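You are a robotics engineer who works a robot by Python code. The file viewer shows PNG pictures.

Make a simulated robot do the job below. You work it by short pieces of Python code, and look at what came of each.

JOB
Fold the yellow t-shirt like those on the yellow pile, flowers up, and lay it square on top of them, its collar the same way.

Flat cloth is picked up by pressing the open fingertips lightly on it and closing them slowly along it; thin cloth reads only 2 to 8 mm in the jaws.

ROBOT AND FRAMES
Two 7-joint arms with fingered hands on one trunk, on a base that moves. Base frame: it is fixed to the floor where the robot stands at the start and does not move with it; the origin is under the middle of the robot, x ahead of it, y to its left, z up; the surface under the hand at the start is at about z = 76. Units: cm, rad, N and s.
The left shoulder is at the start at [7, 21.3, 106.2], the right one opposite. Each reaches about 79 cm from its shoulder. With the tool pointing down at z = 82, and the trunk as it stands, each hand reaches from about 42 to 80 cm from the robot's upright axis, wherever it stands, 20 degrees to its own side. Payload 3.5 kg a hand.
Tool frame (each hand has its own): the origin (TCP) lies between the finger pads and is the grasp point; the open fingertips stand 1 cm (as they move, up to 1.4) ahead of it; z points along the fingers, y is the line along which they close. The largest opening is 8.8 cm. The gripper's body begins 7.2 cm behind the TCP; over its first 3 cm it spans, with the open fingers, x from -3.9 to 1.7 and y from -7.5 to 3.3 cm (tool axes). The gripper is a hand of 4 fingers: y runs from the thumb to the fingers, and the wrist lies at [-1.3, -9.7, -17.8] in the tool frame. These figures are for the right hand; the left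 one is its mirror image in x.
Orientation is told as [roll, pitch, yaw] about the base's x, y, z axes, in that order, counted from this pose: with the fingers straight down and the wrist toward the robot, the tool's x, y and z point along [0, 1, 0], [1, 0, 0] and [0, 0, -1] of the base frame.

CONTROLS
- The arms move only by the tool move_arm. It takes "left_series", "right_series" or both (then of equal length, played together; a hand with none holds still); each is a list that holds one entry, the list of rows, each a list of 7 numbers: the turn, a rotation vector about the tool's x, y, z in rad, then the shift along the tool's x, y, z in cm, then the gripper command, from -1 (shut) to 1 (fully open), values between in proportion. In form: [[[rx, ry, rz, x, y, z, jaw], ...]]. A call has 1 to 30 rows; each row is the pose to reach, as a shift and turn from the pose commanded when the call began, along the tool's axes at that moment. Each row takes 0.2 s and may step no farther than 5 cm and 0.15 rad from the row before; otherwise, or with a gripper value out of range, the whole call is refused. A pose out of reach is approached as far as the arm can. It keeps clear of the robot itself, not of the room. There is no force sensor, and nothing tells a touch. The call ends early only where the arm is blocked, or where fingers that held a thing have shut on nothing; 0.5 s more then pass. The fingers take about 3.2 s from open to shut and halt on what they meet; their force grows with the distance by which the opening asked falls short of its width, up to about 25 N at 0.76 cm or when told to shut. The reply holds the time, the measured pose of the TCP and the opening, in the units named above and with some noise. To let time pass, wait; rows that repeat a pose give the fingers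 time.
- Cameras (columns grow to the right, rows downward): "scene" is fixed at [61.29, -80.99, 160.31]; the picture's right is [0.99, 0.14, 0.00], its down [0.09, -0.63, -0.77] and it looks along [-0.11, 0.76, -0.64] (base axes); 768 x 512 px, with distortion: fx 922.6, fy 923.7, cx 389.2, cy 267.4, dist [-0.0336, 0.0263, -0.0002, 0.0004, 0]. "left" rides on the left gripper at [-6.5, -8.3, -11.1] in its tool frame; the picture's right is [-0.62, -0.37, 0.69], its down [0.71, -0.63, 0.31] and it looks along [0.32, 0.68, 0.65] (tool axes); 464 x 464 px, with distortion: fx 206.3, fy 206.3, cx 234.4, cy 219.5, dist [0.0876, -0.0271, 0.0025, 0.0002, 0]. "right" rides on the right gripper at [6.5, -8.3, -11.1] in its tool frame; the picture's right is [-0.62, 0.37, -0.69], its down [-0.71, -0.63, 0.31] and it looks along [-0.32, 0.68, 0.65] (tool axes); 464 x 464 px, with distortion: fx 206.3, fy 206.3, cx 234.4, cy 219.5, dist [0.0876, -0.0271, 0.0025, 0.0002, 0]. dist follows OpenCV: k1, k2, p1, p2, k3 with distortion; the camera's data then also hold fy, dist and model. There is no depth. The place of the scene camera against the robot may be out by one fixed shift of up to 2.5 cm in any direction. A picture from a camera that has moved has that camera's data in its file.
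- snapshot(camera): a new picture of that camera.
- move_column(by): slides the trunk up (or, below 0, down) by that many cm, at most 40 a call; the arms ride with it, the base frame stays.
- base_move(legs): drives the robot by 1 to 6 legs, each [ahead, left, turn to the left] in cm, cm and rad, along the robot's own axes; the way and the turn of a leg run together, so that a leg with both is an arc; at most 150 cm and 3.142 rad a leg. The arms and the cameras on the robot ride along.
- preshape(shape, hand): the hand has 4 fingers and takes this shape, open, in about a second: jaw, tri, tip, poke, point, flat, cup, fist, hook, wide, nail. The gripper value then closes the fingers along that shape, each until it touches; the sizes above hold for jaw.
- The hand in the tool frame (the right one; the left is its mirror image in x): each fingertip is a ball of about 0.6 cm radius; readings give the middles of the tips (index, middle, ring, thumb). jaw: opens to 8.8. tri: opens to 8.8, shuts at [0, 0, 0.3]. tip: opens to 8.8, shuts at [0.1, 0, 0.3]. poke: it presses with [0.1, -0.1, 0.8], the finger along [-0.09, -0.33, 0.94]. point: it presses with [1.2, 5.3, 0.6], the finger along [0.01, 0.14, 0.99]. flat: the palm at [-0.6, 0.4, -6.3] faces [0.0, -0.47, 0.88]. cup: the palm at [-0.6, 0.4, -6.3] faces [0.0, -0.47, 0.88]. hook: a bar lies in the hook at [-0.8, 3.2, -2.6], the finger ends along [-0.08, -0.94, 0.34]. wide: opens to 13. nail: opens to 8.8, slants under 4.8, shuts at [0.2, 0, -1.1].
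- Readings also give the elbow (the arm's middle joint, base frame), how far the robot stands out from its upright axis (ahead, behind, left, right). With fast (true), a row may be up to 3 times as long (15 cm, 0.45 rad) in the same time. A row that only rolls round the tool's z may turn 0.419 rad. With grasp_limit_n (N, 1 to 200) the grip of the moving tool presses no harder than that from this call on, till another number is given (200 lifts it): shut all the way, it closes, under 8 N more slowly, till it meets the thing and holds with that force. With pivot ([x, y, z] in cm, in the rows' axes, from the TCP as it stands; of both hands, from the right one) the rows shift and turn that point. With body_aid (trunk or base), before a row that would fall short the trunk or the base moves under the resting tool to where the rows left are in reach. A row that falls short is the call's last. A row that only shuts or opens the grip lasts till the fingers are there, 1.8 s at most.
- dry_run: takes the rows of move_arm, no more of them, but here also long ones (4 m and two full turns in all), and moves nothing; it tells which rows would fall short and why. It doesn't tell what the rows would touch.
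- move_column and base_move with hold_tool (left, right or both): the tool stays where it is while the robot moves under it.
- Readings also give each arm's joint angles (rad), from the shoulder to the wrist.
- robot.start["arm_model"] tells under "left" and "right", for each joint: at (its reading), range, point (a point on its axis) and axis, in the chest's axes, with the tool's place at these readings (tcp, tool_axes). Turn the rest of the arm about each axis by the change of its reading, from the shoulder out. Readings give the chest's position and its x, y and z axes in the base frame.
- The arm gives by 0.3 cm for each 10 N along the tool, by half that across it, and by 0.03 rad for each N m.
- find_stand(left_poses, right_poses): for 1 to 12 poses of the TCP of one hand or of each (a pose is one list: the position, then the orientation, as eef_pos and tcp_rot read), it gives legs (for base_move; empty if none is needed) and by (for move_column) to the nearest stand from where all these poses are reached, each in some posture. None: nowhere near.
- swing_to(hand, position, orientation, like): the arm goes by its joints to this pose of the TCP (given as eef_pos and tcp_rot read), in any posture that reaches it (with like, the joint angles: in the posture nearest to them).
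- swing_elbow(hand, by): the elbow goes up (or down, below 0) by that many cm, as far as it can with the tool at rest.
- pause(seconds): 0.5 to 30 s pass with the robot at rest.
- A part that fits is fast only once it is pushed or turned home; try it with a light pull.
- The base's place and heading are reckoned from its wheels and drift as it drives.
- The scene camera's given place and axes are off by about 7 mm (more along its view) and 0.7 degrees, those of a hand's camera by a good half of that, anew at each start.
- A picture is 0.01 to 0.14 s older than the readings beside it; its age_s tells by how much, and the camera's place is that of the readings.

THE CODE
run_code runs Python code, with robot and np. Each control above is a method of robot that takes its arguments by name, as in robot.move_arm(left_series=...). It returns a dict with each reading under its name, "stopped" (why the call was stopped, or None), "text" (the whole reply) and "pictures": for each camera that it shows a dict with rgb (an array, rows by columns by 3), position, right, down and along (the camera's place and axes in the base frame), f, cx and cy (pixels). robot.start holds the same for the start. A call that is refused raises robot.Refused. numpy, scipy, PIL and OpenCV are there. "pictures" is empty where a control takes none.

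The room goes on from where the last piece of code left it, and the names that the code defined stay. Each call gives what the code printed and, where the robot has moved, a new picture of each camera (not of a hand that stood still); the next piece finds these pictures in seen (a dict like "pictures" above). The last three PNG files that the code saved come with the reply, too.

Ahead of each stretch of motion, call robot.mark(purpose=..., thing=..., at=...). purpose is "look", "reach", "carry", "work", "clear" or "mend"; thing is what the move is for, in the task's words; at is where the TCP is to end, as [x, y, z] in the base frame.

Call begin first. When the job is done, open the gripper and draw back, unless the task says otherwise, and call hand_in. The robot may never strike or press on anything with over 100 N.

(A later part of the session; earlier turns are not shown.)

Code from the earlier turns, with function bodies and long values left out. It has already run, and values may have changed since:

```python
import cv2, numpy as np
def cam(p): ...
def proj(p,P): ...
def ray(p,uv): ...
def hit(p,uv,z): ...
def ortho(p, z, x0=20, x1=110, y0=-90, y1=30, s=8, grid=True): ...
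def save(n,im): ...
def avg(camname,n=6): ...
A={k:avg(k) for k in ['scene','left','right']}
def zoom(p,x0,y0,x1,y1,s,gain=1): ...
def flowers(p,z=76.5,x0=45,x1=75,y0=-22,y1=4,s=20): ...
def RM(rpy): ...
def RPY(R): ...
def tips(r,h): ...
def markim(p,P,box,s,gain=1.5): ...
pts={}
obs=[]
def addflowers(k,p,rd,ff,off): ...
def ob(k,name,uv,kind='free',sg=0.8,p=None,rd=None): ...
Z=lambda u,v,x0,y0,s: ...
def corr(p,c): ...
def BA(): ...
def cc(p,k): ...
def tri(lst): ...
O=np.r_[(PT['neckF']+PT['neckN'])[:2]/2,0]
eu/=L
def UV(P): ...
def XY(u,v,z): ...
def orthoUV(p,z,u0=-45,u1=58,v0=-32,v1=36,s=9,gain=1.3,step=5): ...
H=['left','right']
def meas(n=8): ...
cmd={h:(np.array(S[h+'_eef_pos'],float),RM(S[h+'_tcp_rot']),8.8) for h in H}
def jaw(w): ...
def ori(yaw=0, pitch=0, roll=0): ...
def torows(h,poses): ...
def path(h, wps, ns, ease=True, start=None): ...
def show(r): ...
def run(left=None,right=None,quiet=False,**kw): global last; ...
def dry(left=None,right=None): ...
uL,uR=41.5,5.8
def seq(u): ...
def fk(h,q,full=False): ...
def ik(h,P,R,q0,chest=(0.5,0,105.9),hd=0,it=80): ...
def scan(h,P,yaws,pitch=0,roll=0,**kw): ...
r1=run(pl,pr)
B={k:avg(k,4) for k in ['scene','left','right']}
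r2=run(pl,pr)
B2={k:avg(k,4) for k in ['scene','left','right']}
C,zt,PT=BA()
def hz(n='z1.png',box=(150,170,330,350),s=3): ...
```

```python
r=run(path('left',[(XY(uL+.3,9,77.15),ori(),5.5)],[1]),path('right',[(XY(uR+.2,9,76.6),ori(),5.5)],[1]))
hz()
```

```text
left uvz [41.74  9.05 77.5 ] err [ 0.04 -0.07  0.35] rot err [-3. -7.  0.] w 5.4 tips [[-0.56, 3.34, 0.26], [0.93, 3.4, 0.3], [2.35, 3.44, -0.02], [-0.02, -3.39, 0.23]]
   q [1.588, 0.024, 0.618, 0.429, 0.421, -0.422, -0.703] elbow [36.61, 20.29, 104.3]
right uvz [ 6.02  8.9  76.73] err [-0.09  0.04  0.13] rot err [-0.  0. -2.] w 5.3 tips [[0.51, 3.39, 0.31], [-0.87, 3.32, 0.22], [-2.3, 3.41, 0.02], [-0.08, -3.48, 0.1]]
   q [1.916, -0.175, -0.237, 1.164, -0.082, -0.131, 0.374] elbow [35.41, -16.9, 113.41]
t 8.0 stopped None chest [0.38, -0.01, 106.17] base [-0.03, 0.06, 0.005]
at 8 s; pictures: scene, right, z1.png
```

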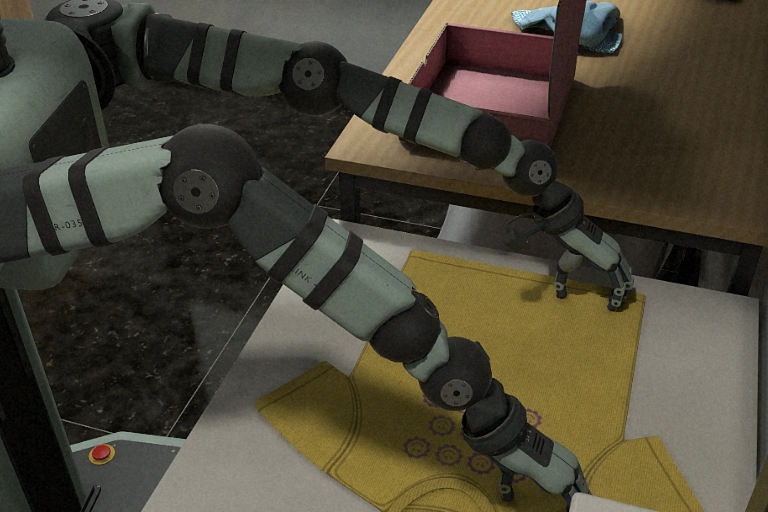

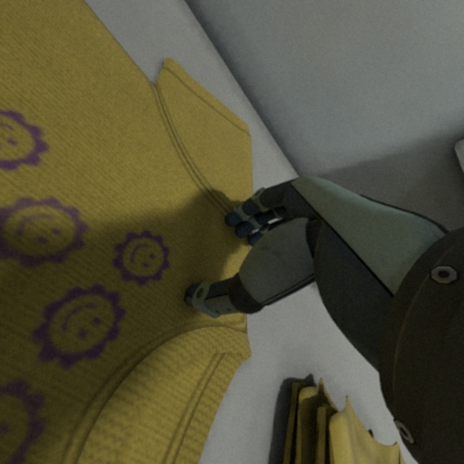

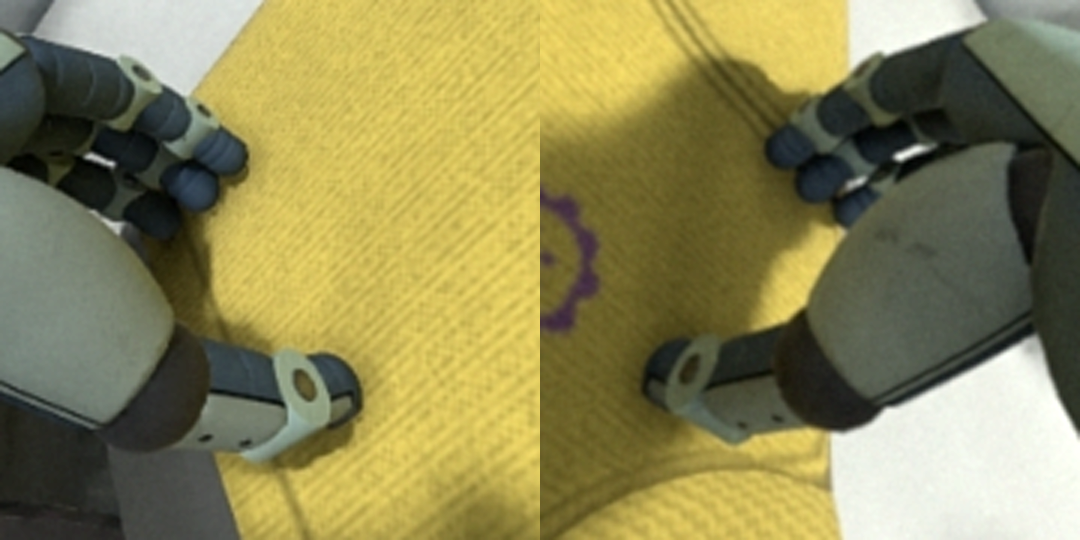

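```python
robot.mark(purpose="work",thing="yellow t-shirt",at=list(map(float,XY(uR+.2,9,76.4))))
ws=[5.0,4.5,4.0,3.5,3.0,2.5,2.0,1.5,0,0,0]
r=run([(XY(uL+.3,9,77.1),ori(),w) for w in ws],[(XY(uR+.2,9,76.4),ori(),w) for w in ws])
hz()
```

```text
left uvz [41.78  8.96 77.43] err [-0.04 -0.02  0.33] rot err [-4. -4. -2.] w 1.01 tips [[-0.56, 1.09, 0.21], [0.93, 1.04, 0.25], [2.28, 0.78, 0.05], [-0.21, 0.06, -0.05]]
   q [1.583, 0.021, 0.613, 0.419, 0.419, -0.431, -0.702] elbow [36.6, 20.3, 104.2]
right uvz [ 6.1   8.96 76.7 ] err [-0.02  0.1   0.3 ] rot err [ 2. -2. -1.] w 0.72 tips [[0.47, 0.94, 0.24], [-1.01, 1.03, 0.2], [-2.43, 0.72, 0.08], [0.12, -0.42, 0.16]]
   q [1.913, -0.173, -0.237, 1.159, -0.082, -0.131, 0.372] elbow [35.41, -16.89, 113.29]
t 12.9 stopped None chest [0.34, 0.02, 106.18] base [-0.03, 0.06, 0.005]
at 13 s; pictures: scene, right, left, z1.png
```

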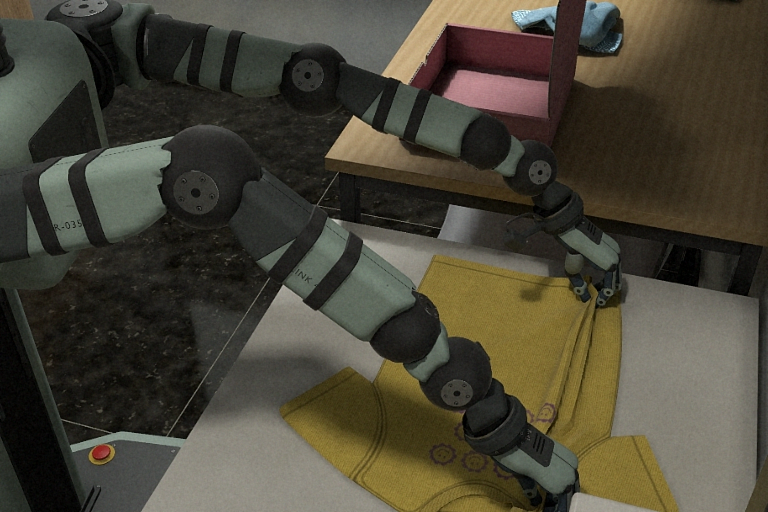

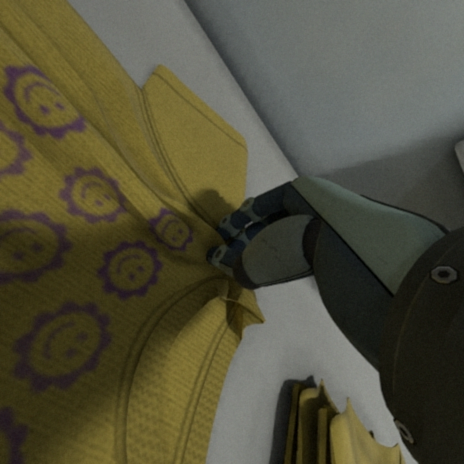

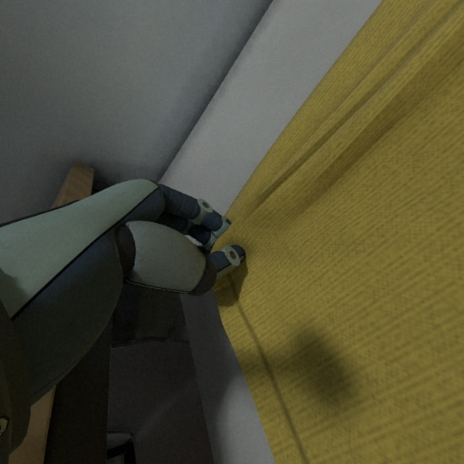

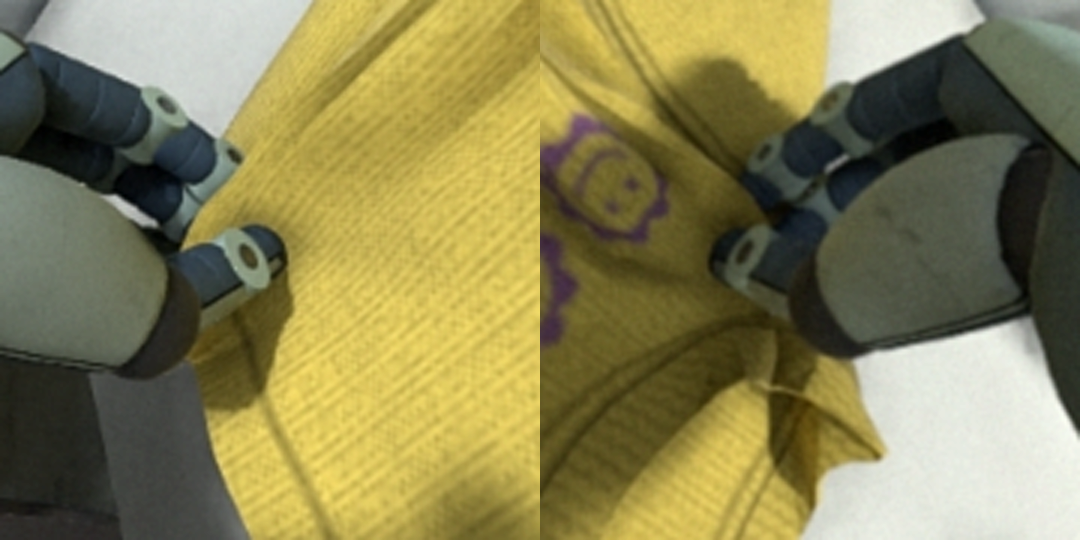

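```python
robot.mark(purpose="work",thing="yellow t-shirt",at=list(map(float,XY(uR+.2,16,113))))
r=run(path('left',[(XY(uL+.3,9,80.5),ori(),0),(XY(uL+.3,9.5,90.5),ori(0,8),0)],[4,6]),path('right',[(XY(uR+.2,9,79.8),ori(),0),(XY(uR+.2,9.5,90),ori(0,8),0)],[4,6]))
hz()
```

```text
left uvz [41.74  9.39 90.57] err [-0.12 -0.04  0.07] rot err [ 0.  2. -2.] w 0.41 tips [[-0.63, 1.22, 0.37], [1.01, 0.94, 0.26], [2.2, 0.42, 0.02], [-0.17, 0.19, -0.06]]
   q [1.929, 0.195, 0.78, 0.848, 0.541, -0.232, -0.752] elbow [35.21, 25.01, 114.5]
right uvz [ 5.93  9.47 90.15] err [-0.04 -0.06  0.15] rot err [ 0.  2. -1.] w 0.6 tips [[0.68, 1.0, 0.32], [-0.85, 1.04, 0.25], [-2.3, 0.62, 0.14], [0.17, -0.35, 0.15]]
   q [2.248, -0.213, -0.234, 1.374, -0.101, -0.12, 0.358] elbow [31.3, -15.7, 122.21]
t 16.2 stopped None chest [0.5, -0.0, 106.17] base [-0.03, 0.06, 0.005]
at 16 s; pictures: scene, right, left, z1.png
```

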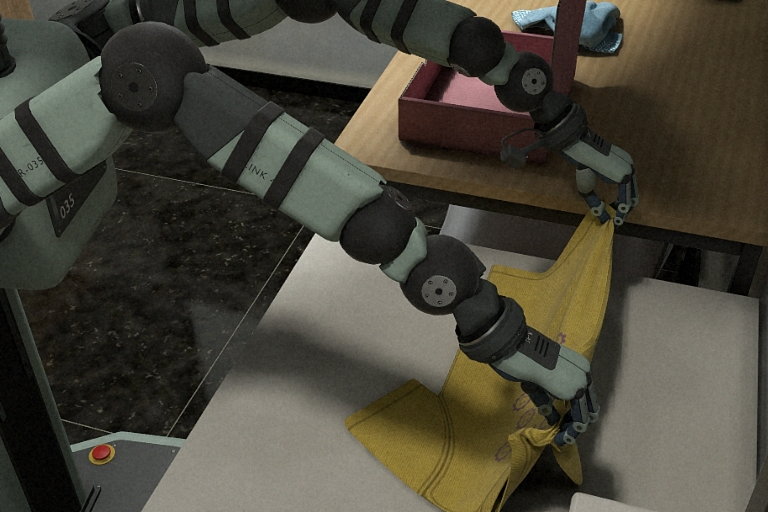

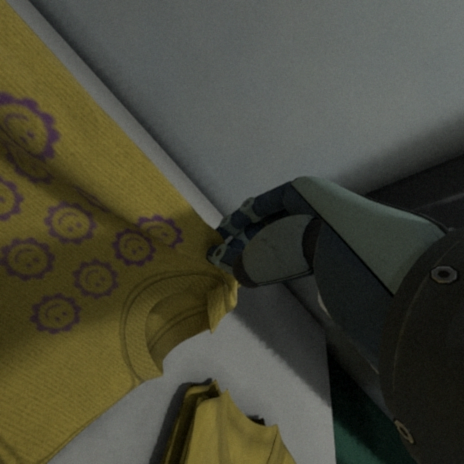

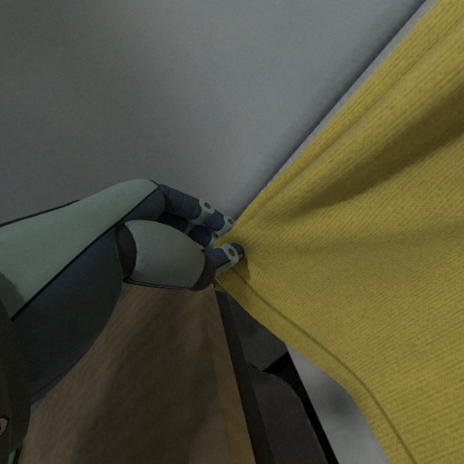

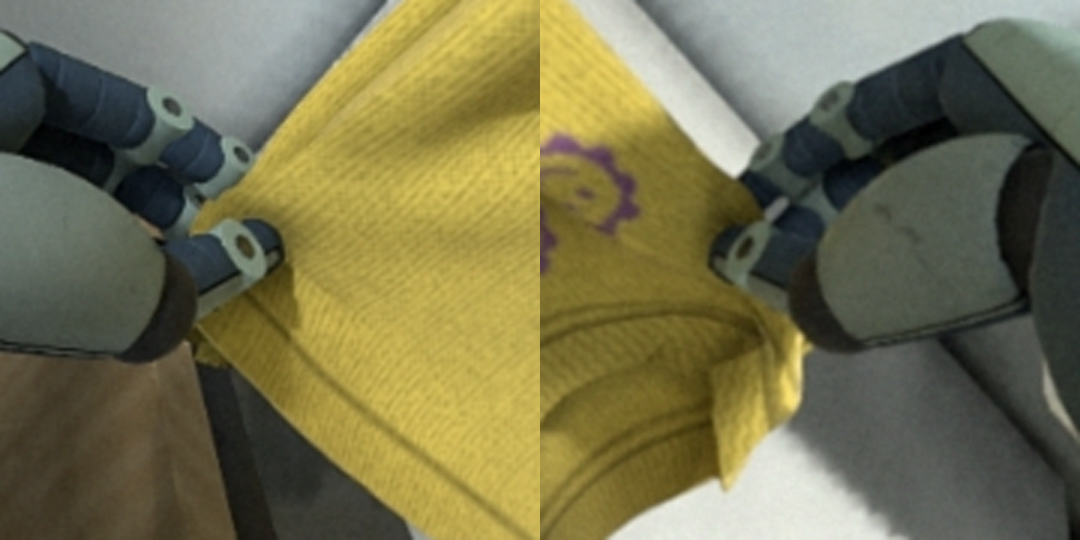

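```python
s_=avg('scene',4); save('z1.png',zoom(s_,420,190,660,512,3.3,1.6)); save('z2.png',zoom(avg('right',4),60,200,300,464,4,2))
```

```text
at 17 s; pictures: z1.png, z2.png
```

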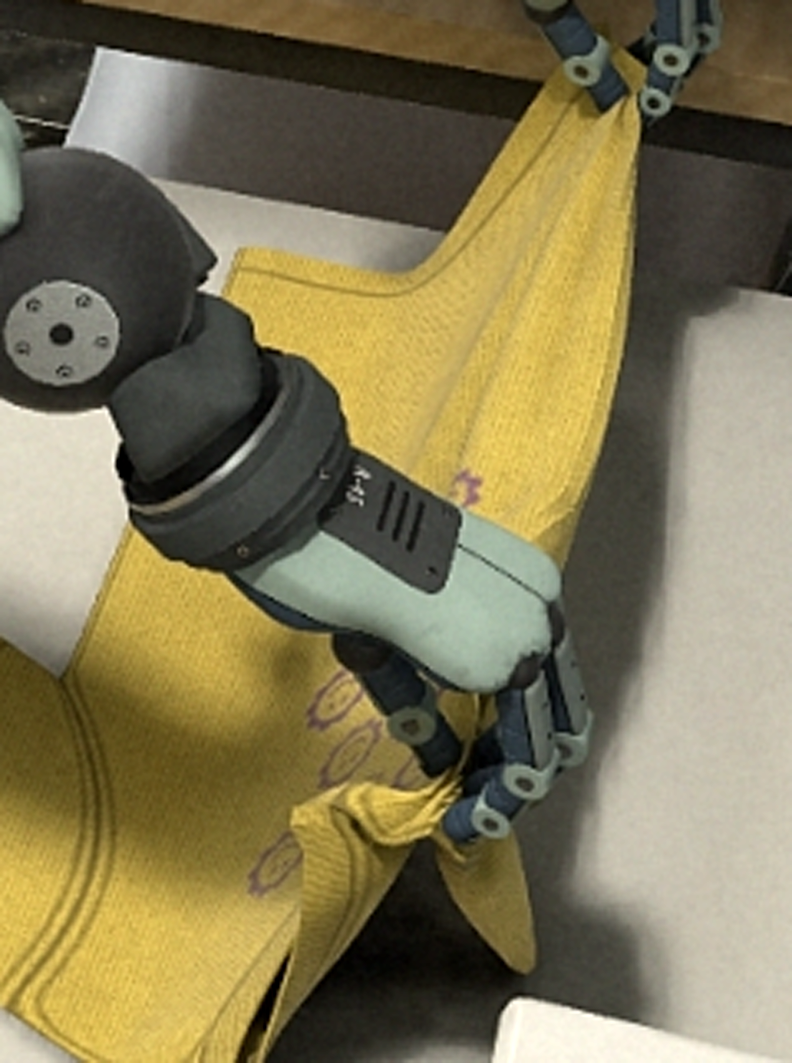

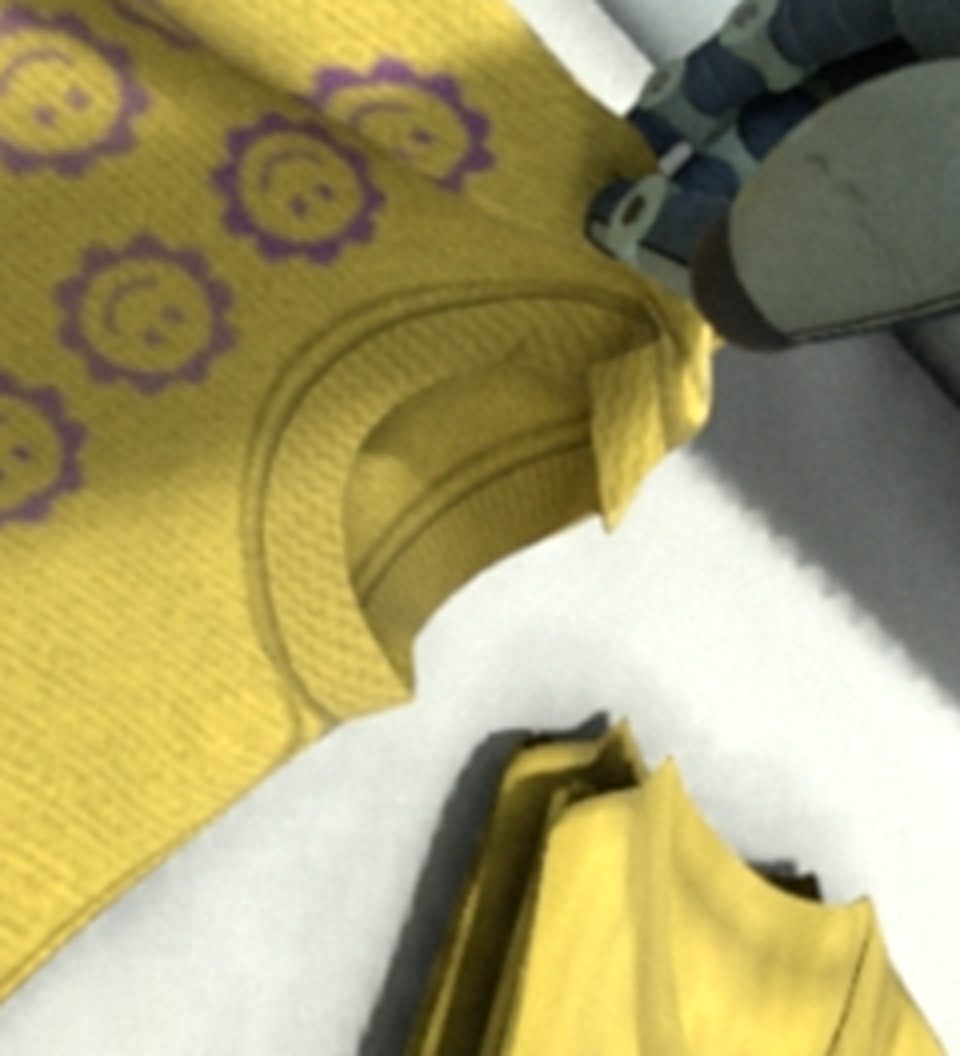

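```python
uL2,uR2=42.2,5.6
pl=path('left',[(XY(uL2,11.5,102),ori(0,24),0),(XY(uL2,15.5,113),ori(0,42),0)],[7,8]);pr=path('right',[(XY(uR2,11.5,101.6),ori(0,24),0),(XY(uR2,15.5,112.8),ori(0,42),0)],[7,8])
d=dry(pl,pr)
if 'short' not in d['text']:
    r=run(pl,pr)
    save('z1.png',zoom(avg('scene',3),400,0,768,512,2,1.5))
```

```text
every row is in reach
left fingertips at the last pose, as now bent (base frame): [[81.3, 13.7, 113.7], [81.3, 15.4, 113.5], [80.9, 16.8, 113.4], [80.3, 14.3, 113.4]]
right fingertips at the last pose, as now bent (base frame): [[75.5, -21.0, 113.4], [75.3, -22.5, 113.4], [74.6, -23.9, 113.2], [74.3, -21.3, 112.6]]
left uvz [ 42.13  15.36 113.1 ] err [-0.15 -0.05  0.1 ] rot err [-3. -1. -5.] w 0.38 tips [[-0.63, 1.22, 0.37], [0.92, 0.86, 0.34], [2.29, 0.38, -0.01], [-0.17, 0.19, -0.06]]
   q [2.126, 0.246, 0.824, 0.838, 0.269, 0.028, -0.764] elbow [32.81, 26.4, 119.89]
right uvz [  5.59  15.36 112.9 ] err [-0.14  0.01  0.1 ] rot err [5. 1. 1.] w 0.26 tips [[0.54, 1.12, 0.39], [-0.91, 1.09, 0.39], [-2.43, 0.4, -0.03], [0.09, -0.24, 0.11]]
   q [2.501, -0.176, -0.162, 1.332, 0.08, 0.168, 0.278] elbow [26.69, -16.6, 127.9]
t 20.5 stopped None chest [0.47, -0.0, 106.2] base [-0.03, 0.06, 0.005]
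at 21 s; pictures: scene, right, left, z1.png
```

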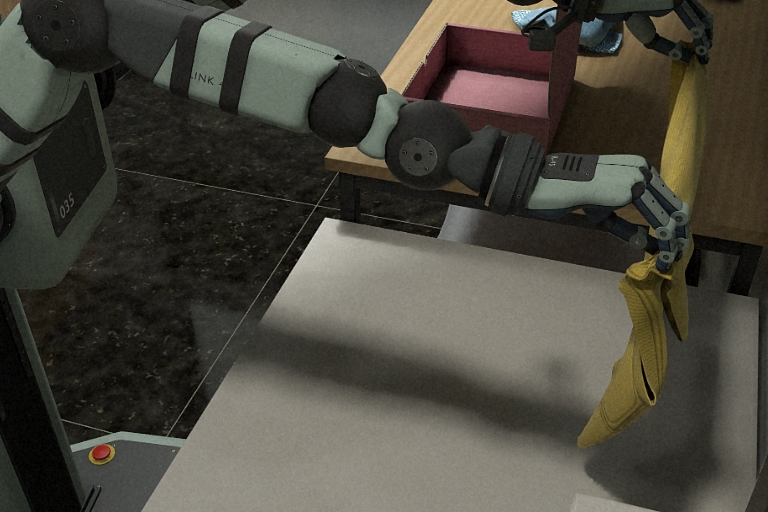

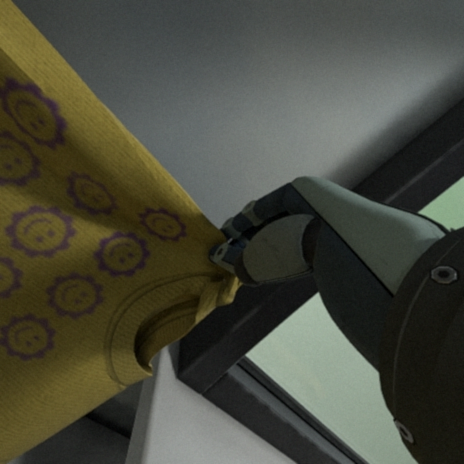

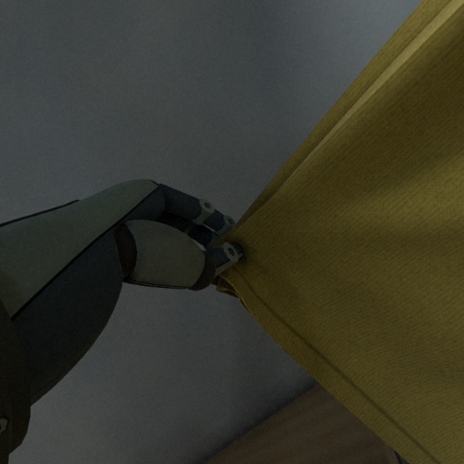

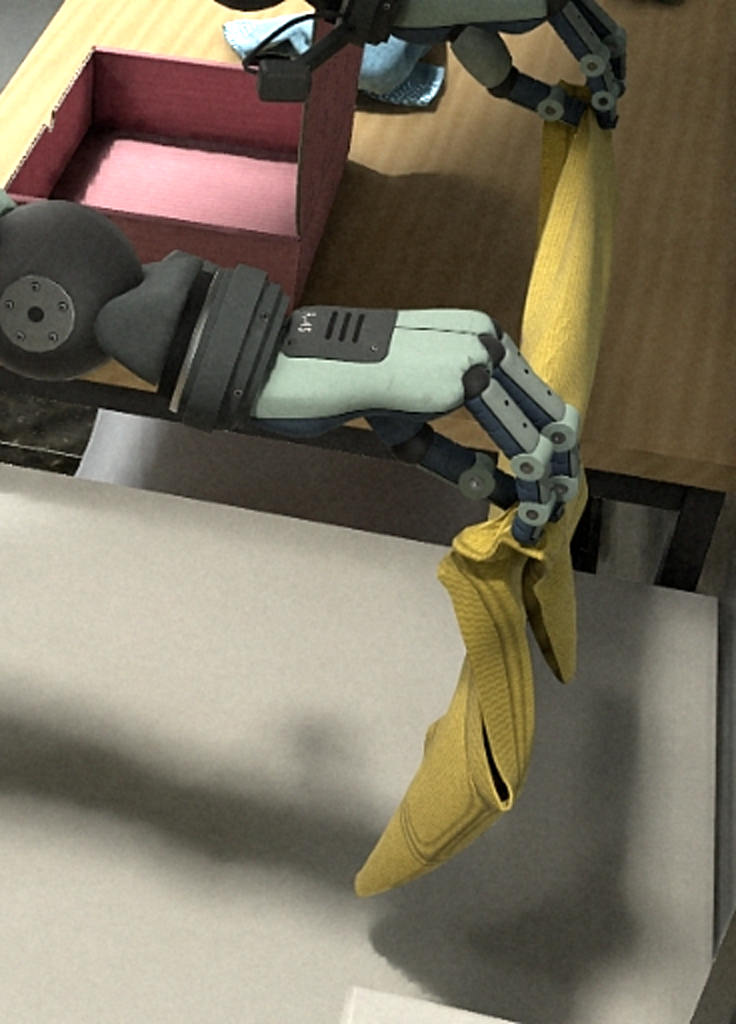

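```python
def hitu(p,uv,u):
    c,D=ray(p,uv); t=(u-(c-O)@eu)/(D@eu); return UV(c+D*t[:,None])
sc=cc(A['scene'],'scene')
for u in (9,11,13): print(u,hitu(sc,[(580,447),(684,341)],u).ravel())
print(hitu(sc,[(654,405),(620,283)],1))
print(hitu(sc,[(662,268)],5.6))
print(hitu(sc,[(614,368)],20))
```

```text
9 [  9.    12.02  84.41   9.    19.16 101.52]
11 [11.   12.01 82.09 11.   19.37 99.74]
13 [13.   11.99 79.78 13.   19.58 97.96]
[[  1.    17.34 100.98]
 [  1.    12.67 113.2 ]]
[[  5.6   15.69 111.79]]
[[20.   13.93 85.78]]
at 21 s; pictures: none, as the robot has not moved
```

```python
robot.mark(purpose="work",thing="yellow t-shirt",at=list(map(float,XY(uR2,-20,78.5))))
def both(wps,ns,dzl=0.4,**kw):
    pl=path('left',[(XY(uL2,v,z+dzl),ori(0,pt),w) for v,z,pt,w in wps],ns);pr=path('right',[(XY(uR2,v,z),ori(0,pt),w) for v,z,pt,w in wps],ns)
    d=robot.dry_run(left_series=[torows('left',pl)],right_series=[torows('right',pr)])
    if 'short' in d['text']: print(d['text']); return None
    return run(pl,pr,**kw)
r=both([(17.5,109.5,42,0),(12.5,106.3,38,0),(5,102.5,33,0)],[4,3,4])
save('z1.png',zoom(avg('scene',3),400,100,768,512,2.4,1.5))
```

```text
left uvz [ 42.1    4.79 102.95] err [-0.22 -0.07  0.05] rot err [ 2. -0. -0.] w 0.38 tips [[-0.85, 1.11, 0.41], [0.92, 0.86, 0.34], [2.29, 0.38, -0.01], [-0.17, 0.19, -0.06]]
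   q [2.269, 0.548, 0.812, 1.566, 0.389, 0.349, -0.723] elbow [28.38, 34.9, 121.49]
right uvz [  5.61   4.87 102.55] err [-0.13  0.03  0.05] rot err [ 1. -7.  4.] w 0.26 tips [[0.54, 1.12, 0.39], [-0.91, 1.09, 0.39], [-2.43, 0.4, -0.03], [0.07, -0.31, 0.14]]
   q [2.662, -0.143, 0.035, 1.874, 0.216, 0.412, 0.281] elbow [23.0, -17.0, 130.71]
t 23.3 stopped None chest [0.38, 0.04, 106.15] base [-0.03, 0.06, 0.005]
at 23 s; pictures: scene, right, left, z1.png
```

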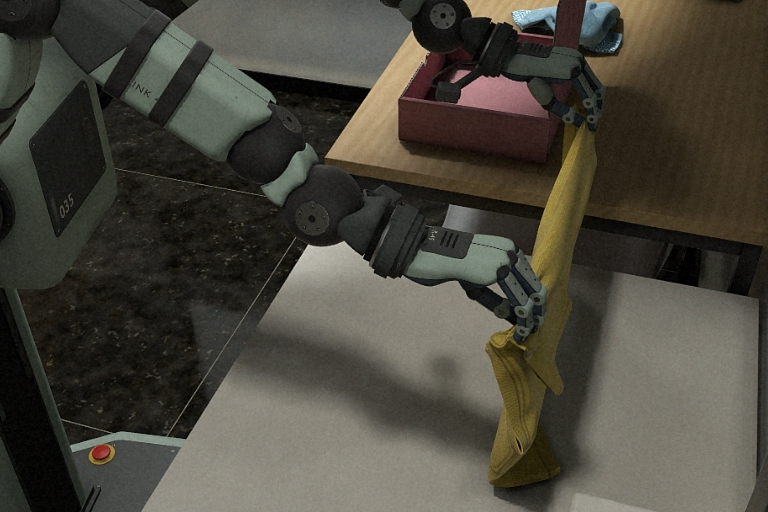

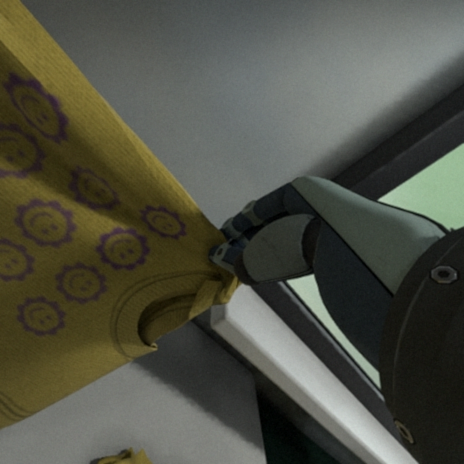

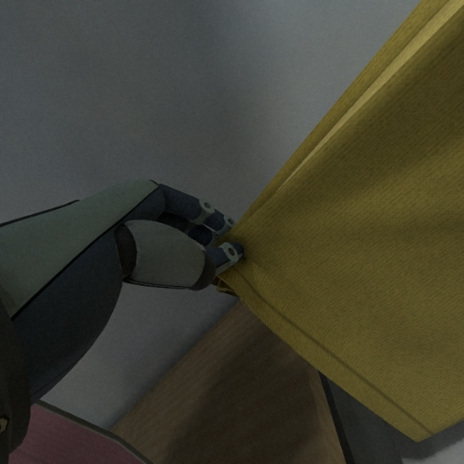

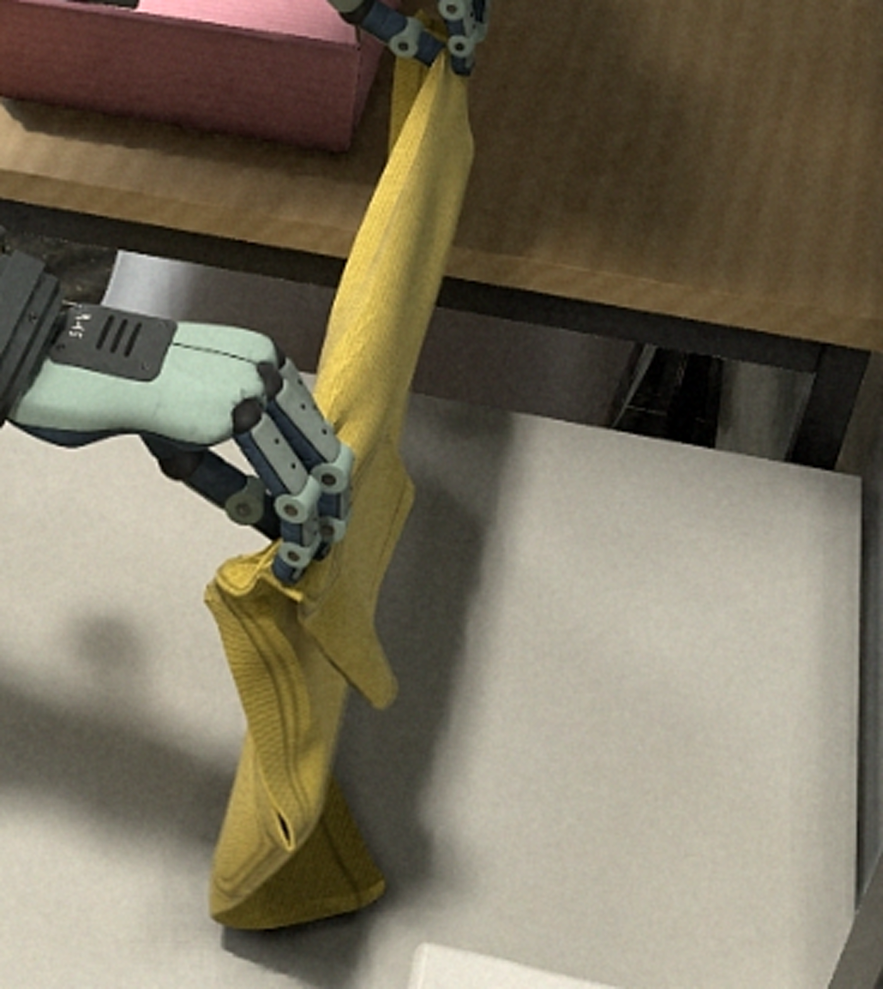

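```python
print(UV(hit(sc,[(560,470)],76.3)), UV(hit(cc(avg('left',2),'left'),[(416,443)],76.5)))
d=dry([(XY(uL2,v,z+.4),ori(0,p),0) for v,z,p in [(-8,92,25),(-16,84,18),(-22,79,15),(-23.5,78,15),(-26,82,15)]],[(XY(uR2,v,z),ori(0,p),0) for v,z,p in [(-8,92,25),(-16,84,18),(-22,79,15),(-23.5,78,15),(-26,82,15)]])
r=both([(-0.5,99.3,30,0),(-8,92,25,0),(-15,85,20,0)],[4,5,5])
save('z1.png',zoom(avg('scene',3),200,150,620,512,2.4,1.5))
```

```text
[[12.08 10.34 76.3 ]] [[47.32  5.17 76.5 ]]
left hand would fall short: row 5 (row 5: joint 4 at its end (1 is at the shoulder); short by 3.3 cm and 0.0 rad; the last pose is in reach with the trunk moved by 10.0 cm; with body_aid the robot looks for a place from which the rows are in reach)
right hand would fall short: row 3, 4, 5 (row 3: joint 4 at its end (1 is at the shoulder); short by 7.6 cm and 0.052 rad; the last pose is in reach with the trunk moved by 10.0 cm; with body_aid the robot looks for a place from which the rows are in reach)
left fingertips at the last pose, as now bent (base frame): [[40.5, 20.1, 82.4], [40.4, 21.9, 82.4], [40.0, 23.4, 82.5], [39.5, 20.9, 82.6]]
right fingertips at the last pose, as now bent (base frame): [[34.8, -14.7, 81.9], [34.5, -16.0, 81.9], [33.6, -17.4, 82.1], [33.3, -14.8, 81.9]]
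left uvz [ 42.17 -15.25  85.35] err [-0.26  0.01 -0.05] rot err [-3. -2. -5.] w 0.36 tips [[-0.85, 1.11, 0.41], [0.93, 0.89, 0.29], [2.29, 0.38, -0.01], [-0.17, 0.19, -0.06]]
   q [2.239, 0.909, 0.602, 2.311, 0.372, 0.794, -0.785] elbow [23.71, 43.61, 116.3]
right uvz [  5.67 -15.14  85.11] err [-0.12  0.09  0.11] rot err [-3. -7.  4.] w 0.26 tips [[0.54, 1.12, 0.39], [-0.88, 0.96, 0.25], [-2.43, 0.4, -0.03], [0.07, -0.31, 0.14]]
   q [2.391, -0.218, 0.459, 2.508, 1.019, 0.82, 1.093] elbow [28.4, -13.7, 125.19]
t 28.5 stopped None chest [0.28, 0.11, 106.12] base [-0.03, 0.06, 0.005]
at 29 s; pictures: scene, right, left, z1.png
```

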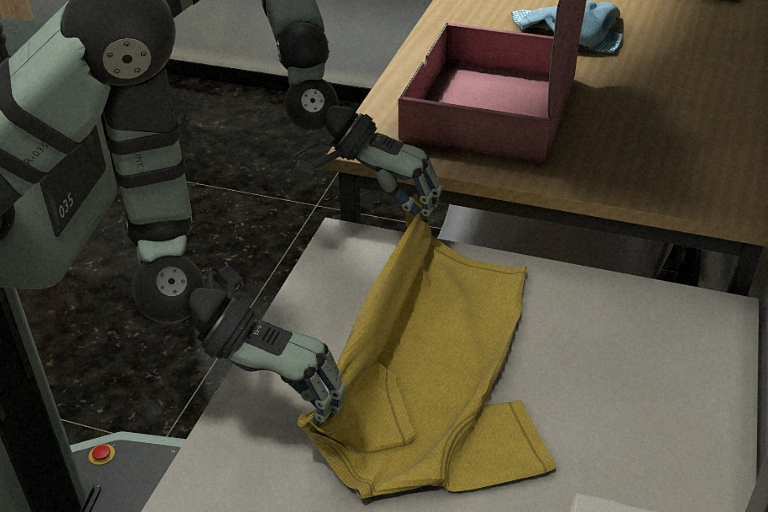

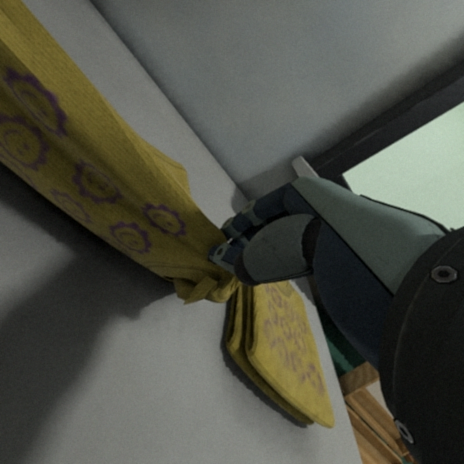

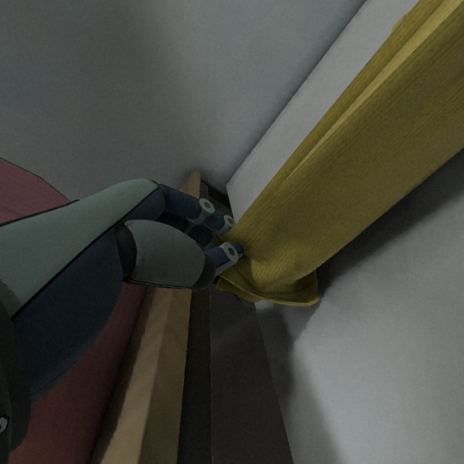

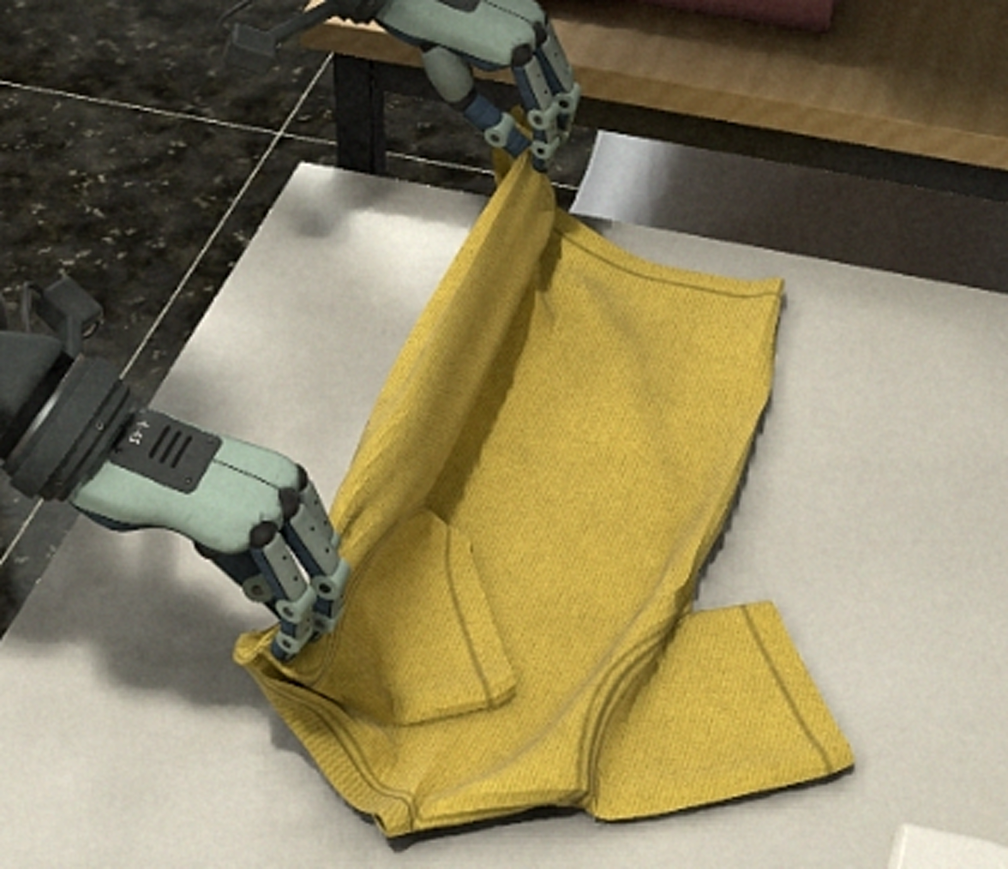

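```python
def sync(r):
    for h in H: cmd[h]=(np.array(r[h+'_eef_pos'],float),RM(r[h+'_tcp_rot']),cmd[h][2])
r=robot.move_column(by=12,hold_tool='both'); show(r); last=r
save('z1.png',orthoUV(cc(avg('scene',3),'scene'),76.5,-5,52,-32,16,17))
d=dry([(XY(uL2,v,z+.4),ori(0,p),0) for v,z,p in [(-22,79,15),(-23.5,78,15),(-25,78,15),(-27,82,15)]],[(XY(uR2,v,z),ori(0,p),0) for v,z,p in [(-22,79,15),(-23.5,78,15),(-25,78,15),(-27,82,15)]])
```

```text
left uvz [ 42.21 -15.23  85.38] err [-0.23  0.05 -0.02] rot err [-3. -1. -5.] w 0.36 tips [[-0.85, 1.11, 0.41], [0.93, 0.89, 0.29], [2.29, 0.38, -0.01], [-0.17, 0.19, -0.06]]
   q [2.114, 0.911, 0.579, 2.274, 0.201, 0.852, -0.935] elbow [24.8, 43.61, 117.31]
right uvz [  5.65 -15.07  85.04] err [-0.06  0.06  0.04] rot err [ 2. -3.  4.] w 0.26 tips [[0.54, 1.12, 0.39], [-0.88, 0.96, 0.25], [-2.43, 0.4, -0.03], [0.07, -0.31, 0.14]]
   q [2.246, -0.318, 0.384, 2.456, 1.072, 0.887, 1.236] elbow [30.29, -11.1, 124.6]
t 29.8 stopped None chest [0.31, 0.14, 109.32] base [-0.03, 0.06, 0.005]
left hand would fall short: row 4 (row 4: joint 4 at its end (1 is at the shoulder); short by 2.4 cm and 0.0 rad; the last pose is in reach with the trunk moved by 5.0 cm; with body_aid the robot looks for a place from which the rows are in reach)
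right hand would fall short: row 1, 2, 3, 4 (row 1: the arm would meet the robot's body; short by 4.3 cm and 0.035 rad; the last pose is in reach with the trunk moved by 10.0 cm; with body_aid the robot looks for a place from which the rows are in reach)
left fingertips at the last pose, as now bent (base frame): [[39.5, 20.3, 82.4], [39.4, 22.1, 82.4], [39.1, 23.5, 82.5], [38.5, 21.1, 82.6]]
right fingertips at the last pose, as now bent (base frame): [[33.8, -14.5, 82.0], [33.4, -15.9, 82.0], [32.6, -17.2, 82.2], [32.3, -14.7, 81.9]]
at 30 s; pictures: scene, z1.png
```

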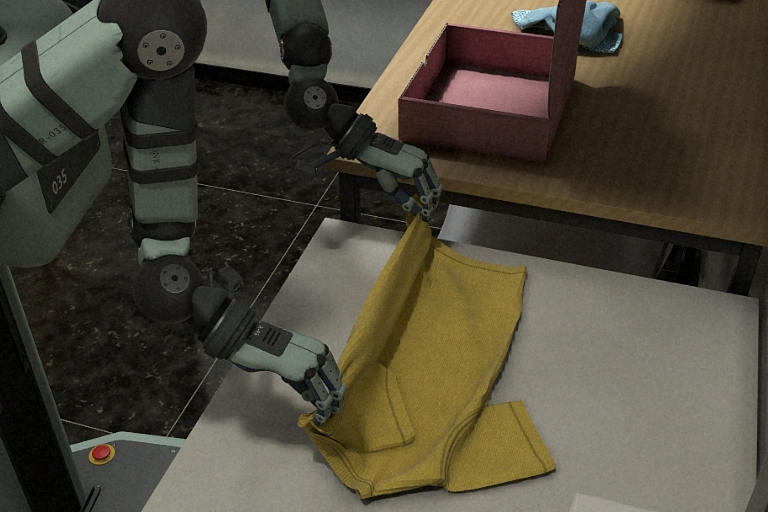

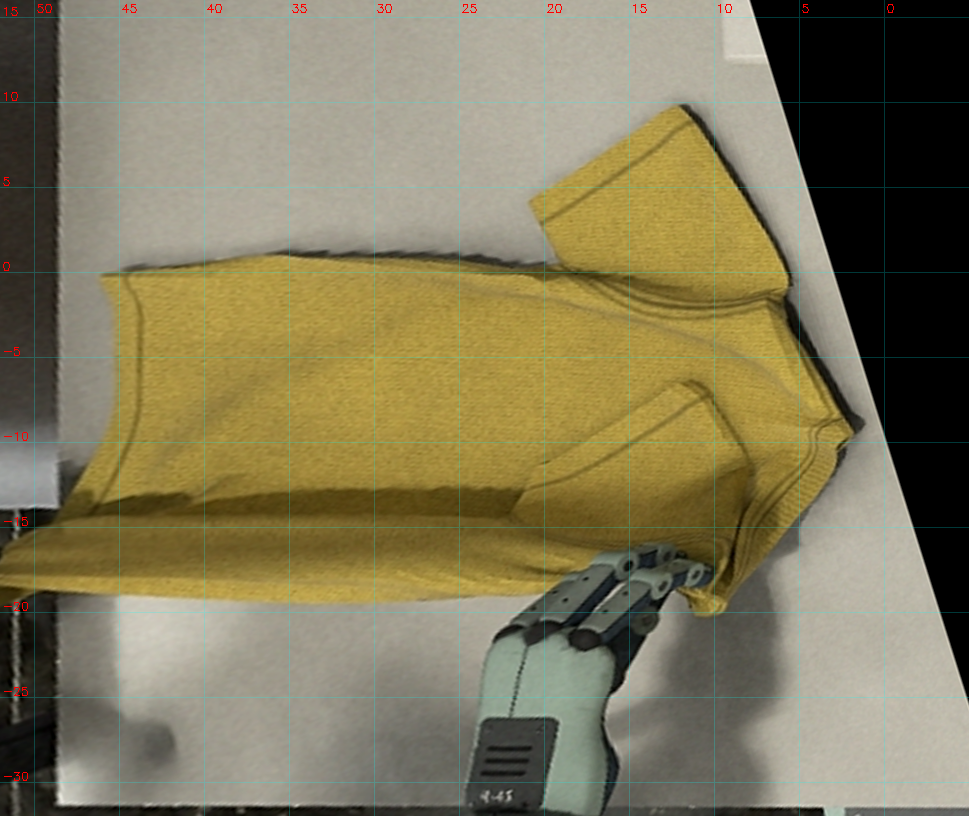

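```python
print(r['text'][:400])
r=robot.base_move(legs=[[-11,0,0]],hold_tool='both'); show(r); last=r; print(r['text'][:300])
d=dry([(XY(uL2,v,z+.4),ori(0,p),0) for v,z,p in [(-22,79,15),(-23.5,78,15),(-25,78,15),(-27,82,15)]],[(XY(uR2,v,z),ori(0,p),0) for v,z,p in [(-22,79,15),(-23.5,78,15),(-25,78,15),(-27,82,15)]])
```

```text
t: 29.8
left_eef_pos: [50.1, 19.47, 85.38]
left_tcp_rot: [-0.003, -0.351, -0.163]
left_gripper_width: 0.36
left_shape: jaw
left_fingertips: [[-0.85, 1.11, 0.41], [0.93, 0.89, 0.29], [2.29, 0.38, -0.01], [-0.17, 0.19, -0.06]]
left_joint angles: [2.114, 0.911, 0.579, 2.274, 0.201, 0.852, -0.935]
left_elbow: [24.8, 43.61, 117.31]
right_eef_pos: [44.45, -16.65, 85.04]
right_tcp_rot: [0.003, -0.352, -0
left uvz [ 42.2  -15.08  85.33] err [-0.08  0.01 -0.07] rot err [-1. -4. -3.] w 0.36 tips [[-0.85, 1.11, 0.41], [0.93, 0.89, 0.29], [2.29, 0.38, -0.01], [-0.17, 0.19, -0.06]]
   q [2.014, 0.693, 0.654, 1.833, 0.202, 0.574, -0.845] elbow [18.59, 38.79, 117.51]
right uvz [  5.64 -14.96  85.05] err [0.05 0.03 0.05] rot err [0. 0. 2.] w 0.26 tips [[0.54, 1.12, 0.39], [-0.88, 0.96, 0.25], [-2.43, 0.4, -0.03], [0.07, -0.31, 0.14]]
   q [2.251, -0.042, 0.304, 2.053, 0.593, 0.723, 0.445] elbow [20.72, -19.23, 125.71]
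t 32.9 stopped None chest [-10.48, 0.09, 109.34] base [-11.12, 0.29, -0.004]
t: 32.9
left_eef_pos: [50.25, 19.43, 85.33]
left_tcp_rot: [0.0, -0.353, -0.162]
left_gripper_width: 0.36
left_shape: jaw
left_fingertips: [[-0.85, 1.11, 0.41], [0.93, 0.89, 0.29], [2.29, 0.38, -0.01], [-0.17, 0.19, -0.06]]
left_joint angles: [2.014, 0.693, 0.654, 1.833, 0.202, 0.574, -0.845]
left_el
every row is in reach
left fingertips at the last pose, as now bent (base frame): [[39.6, 20.3, 82.3], [39.4, 22.1, 82.3], [39.1, 23.5, 82.5], [38.6, 21.1, 82.5]]
right fingertips at the last pose, as now bent (base frame): [[33.9, -14.5, 82.0], [33.5, -15.9, 82.0], [32.7, -17.3, 82.2], [32.5, -14.7, 81.9]]
at 33 s; pictures: scene
```

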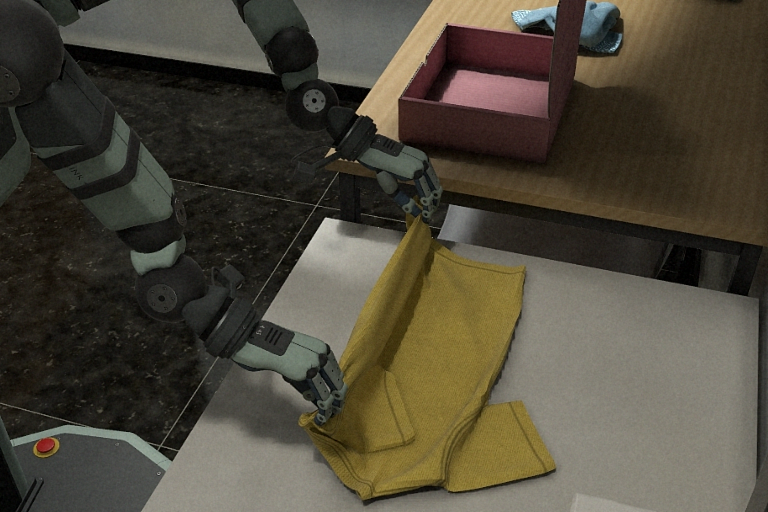

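```python
r=both([(-20,81,22,0),(-24,77.9,24,0)],[4,5])
s_=avg('scene',3)
save('z1.png',orthoUV(cc(s_,'scene'),76.5,-5,52,-32,16,17)); hz('z2.png',(100,120,380,400),2)
```

```text
left uvz [ 42.18 -24.11  78.26] err [-0.11 -0.   -0.04] rot err [-0. -2.  1.] w 0.36 tips [[-0.85, 1.11, 0.41], [0.93, 0.89, 0.29], [2.29, 0.38, -0.01], [-0.17, 0.19, -0.06]]
   q [1.824, 0.829, 0.435, 2.068, -0.436, 0.86, -1.34] elbow [16.91, 42.19, 112.09]
right uvz [  5.69 -23.91  78.04] err [0.1  0.07 0.14] rot err [-2.  0.  6.] w 0.26 tips [[0.54, 1.12, 0.39], [-0.88, 0.96, 0.25], [-2.43, 0.4, -0.03], [0.07, -0.31, 0.14]]
   q [1.847, -0.318, 0.354, 2.178, 1.426, 0.958, 1.421] elbow [23.51, -11.11, 114.41]
t 35.2 stopped None chest [-10.58, 0.13, 109.41] base [-11.11, 0.29, -0.004]
at 36 s; pictures: scene, right, left, z1.png, z2.png
```

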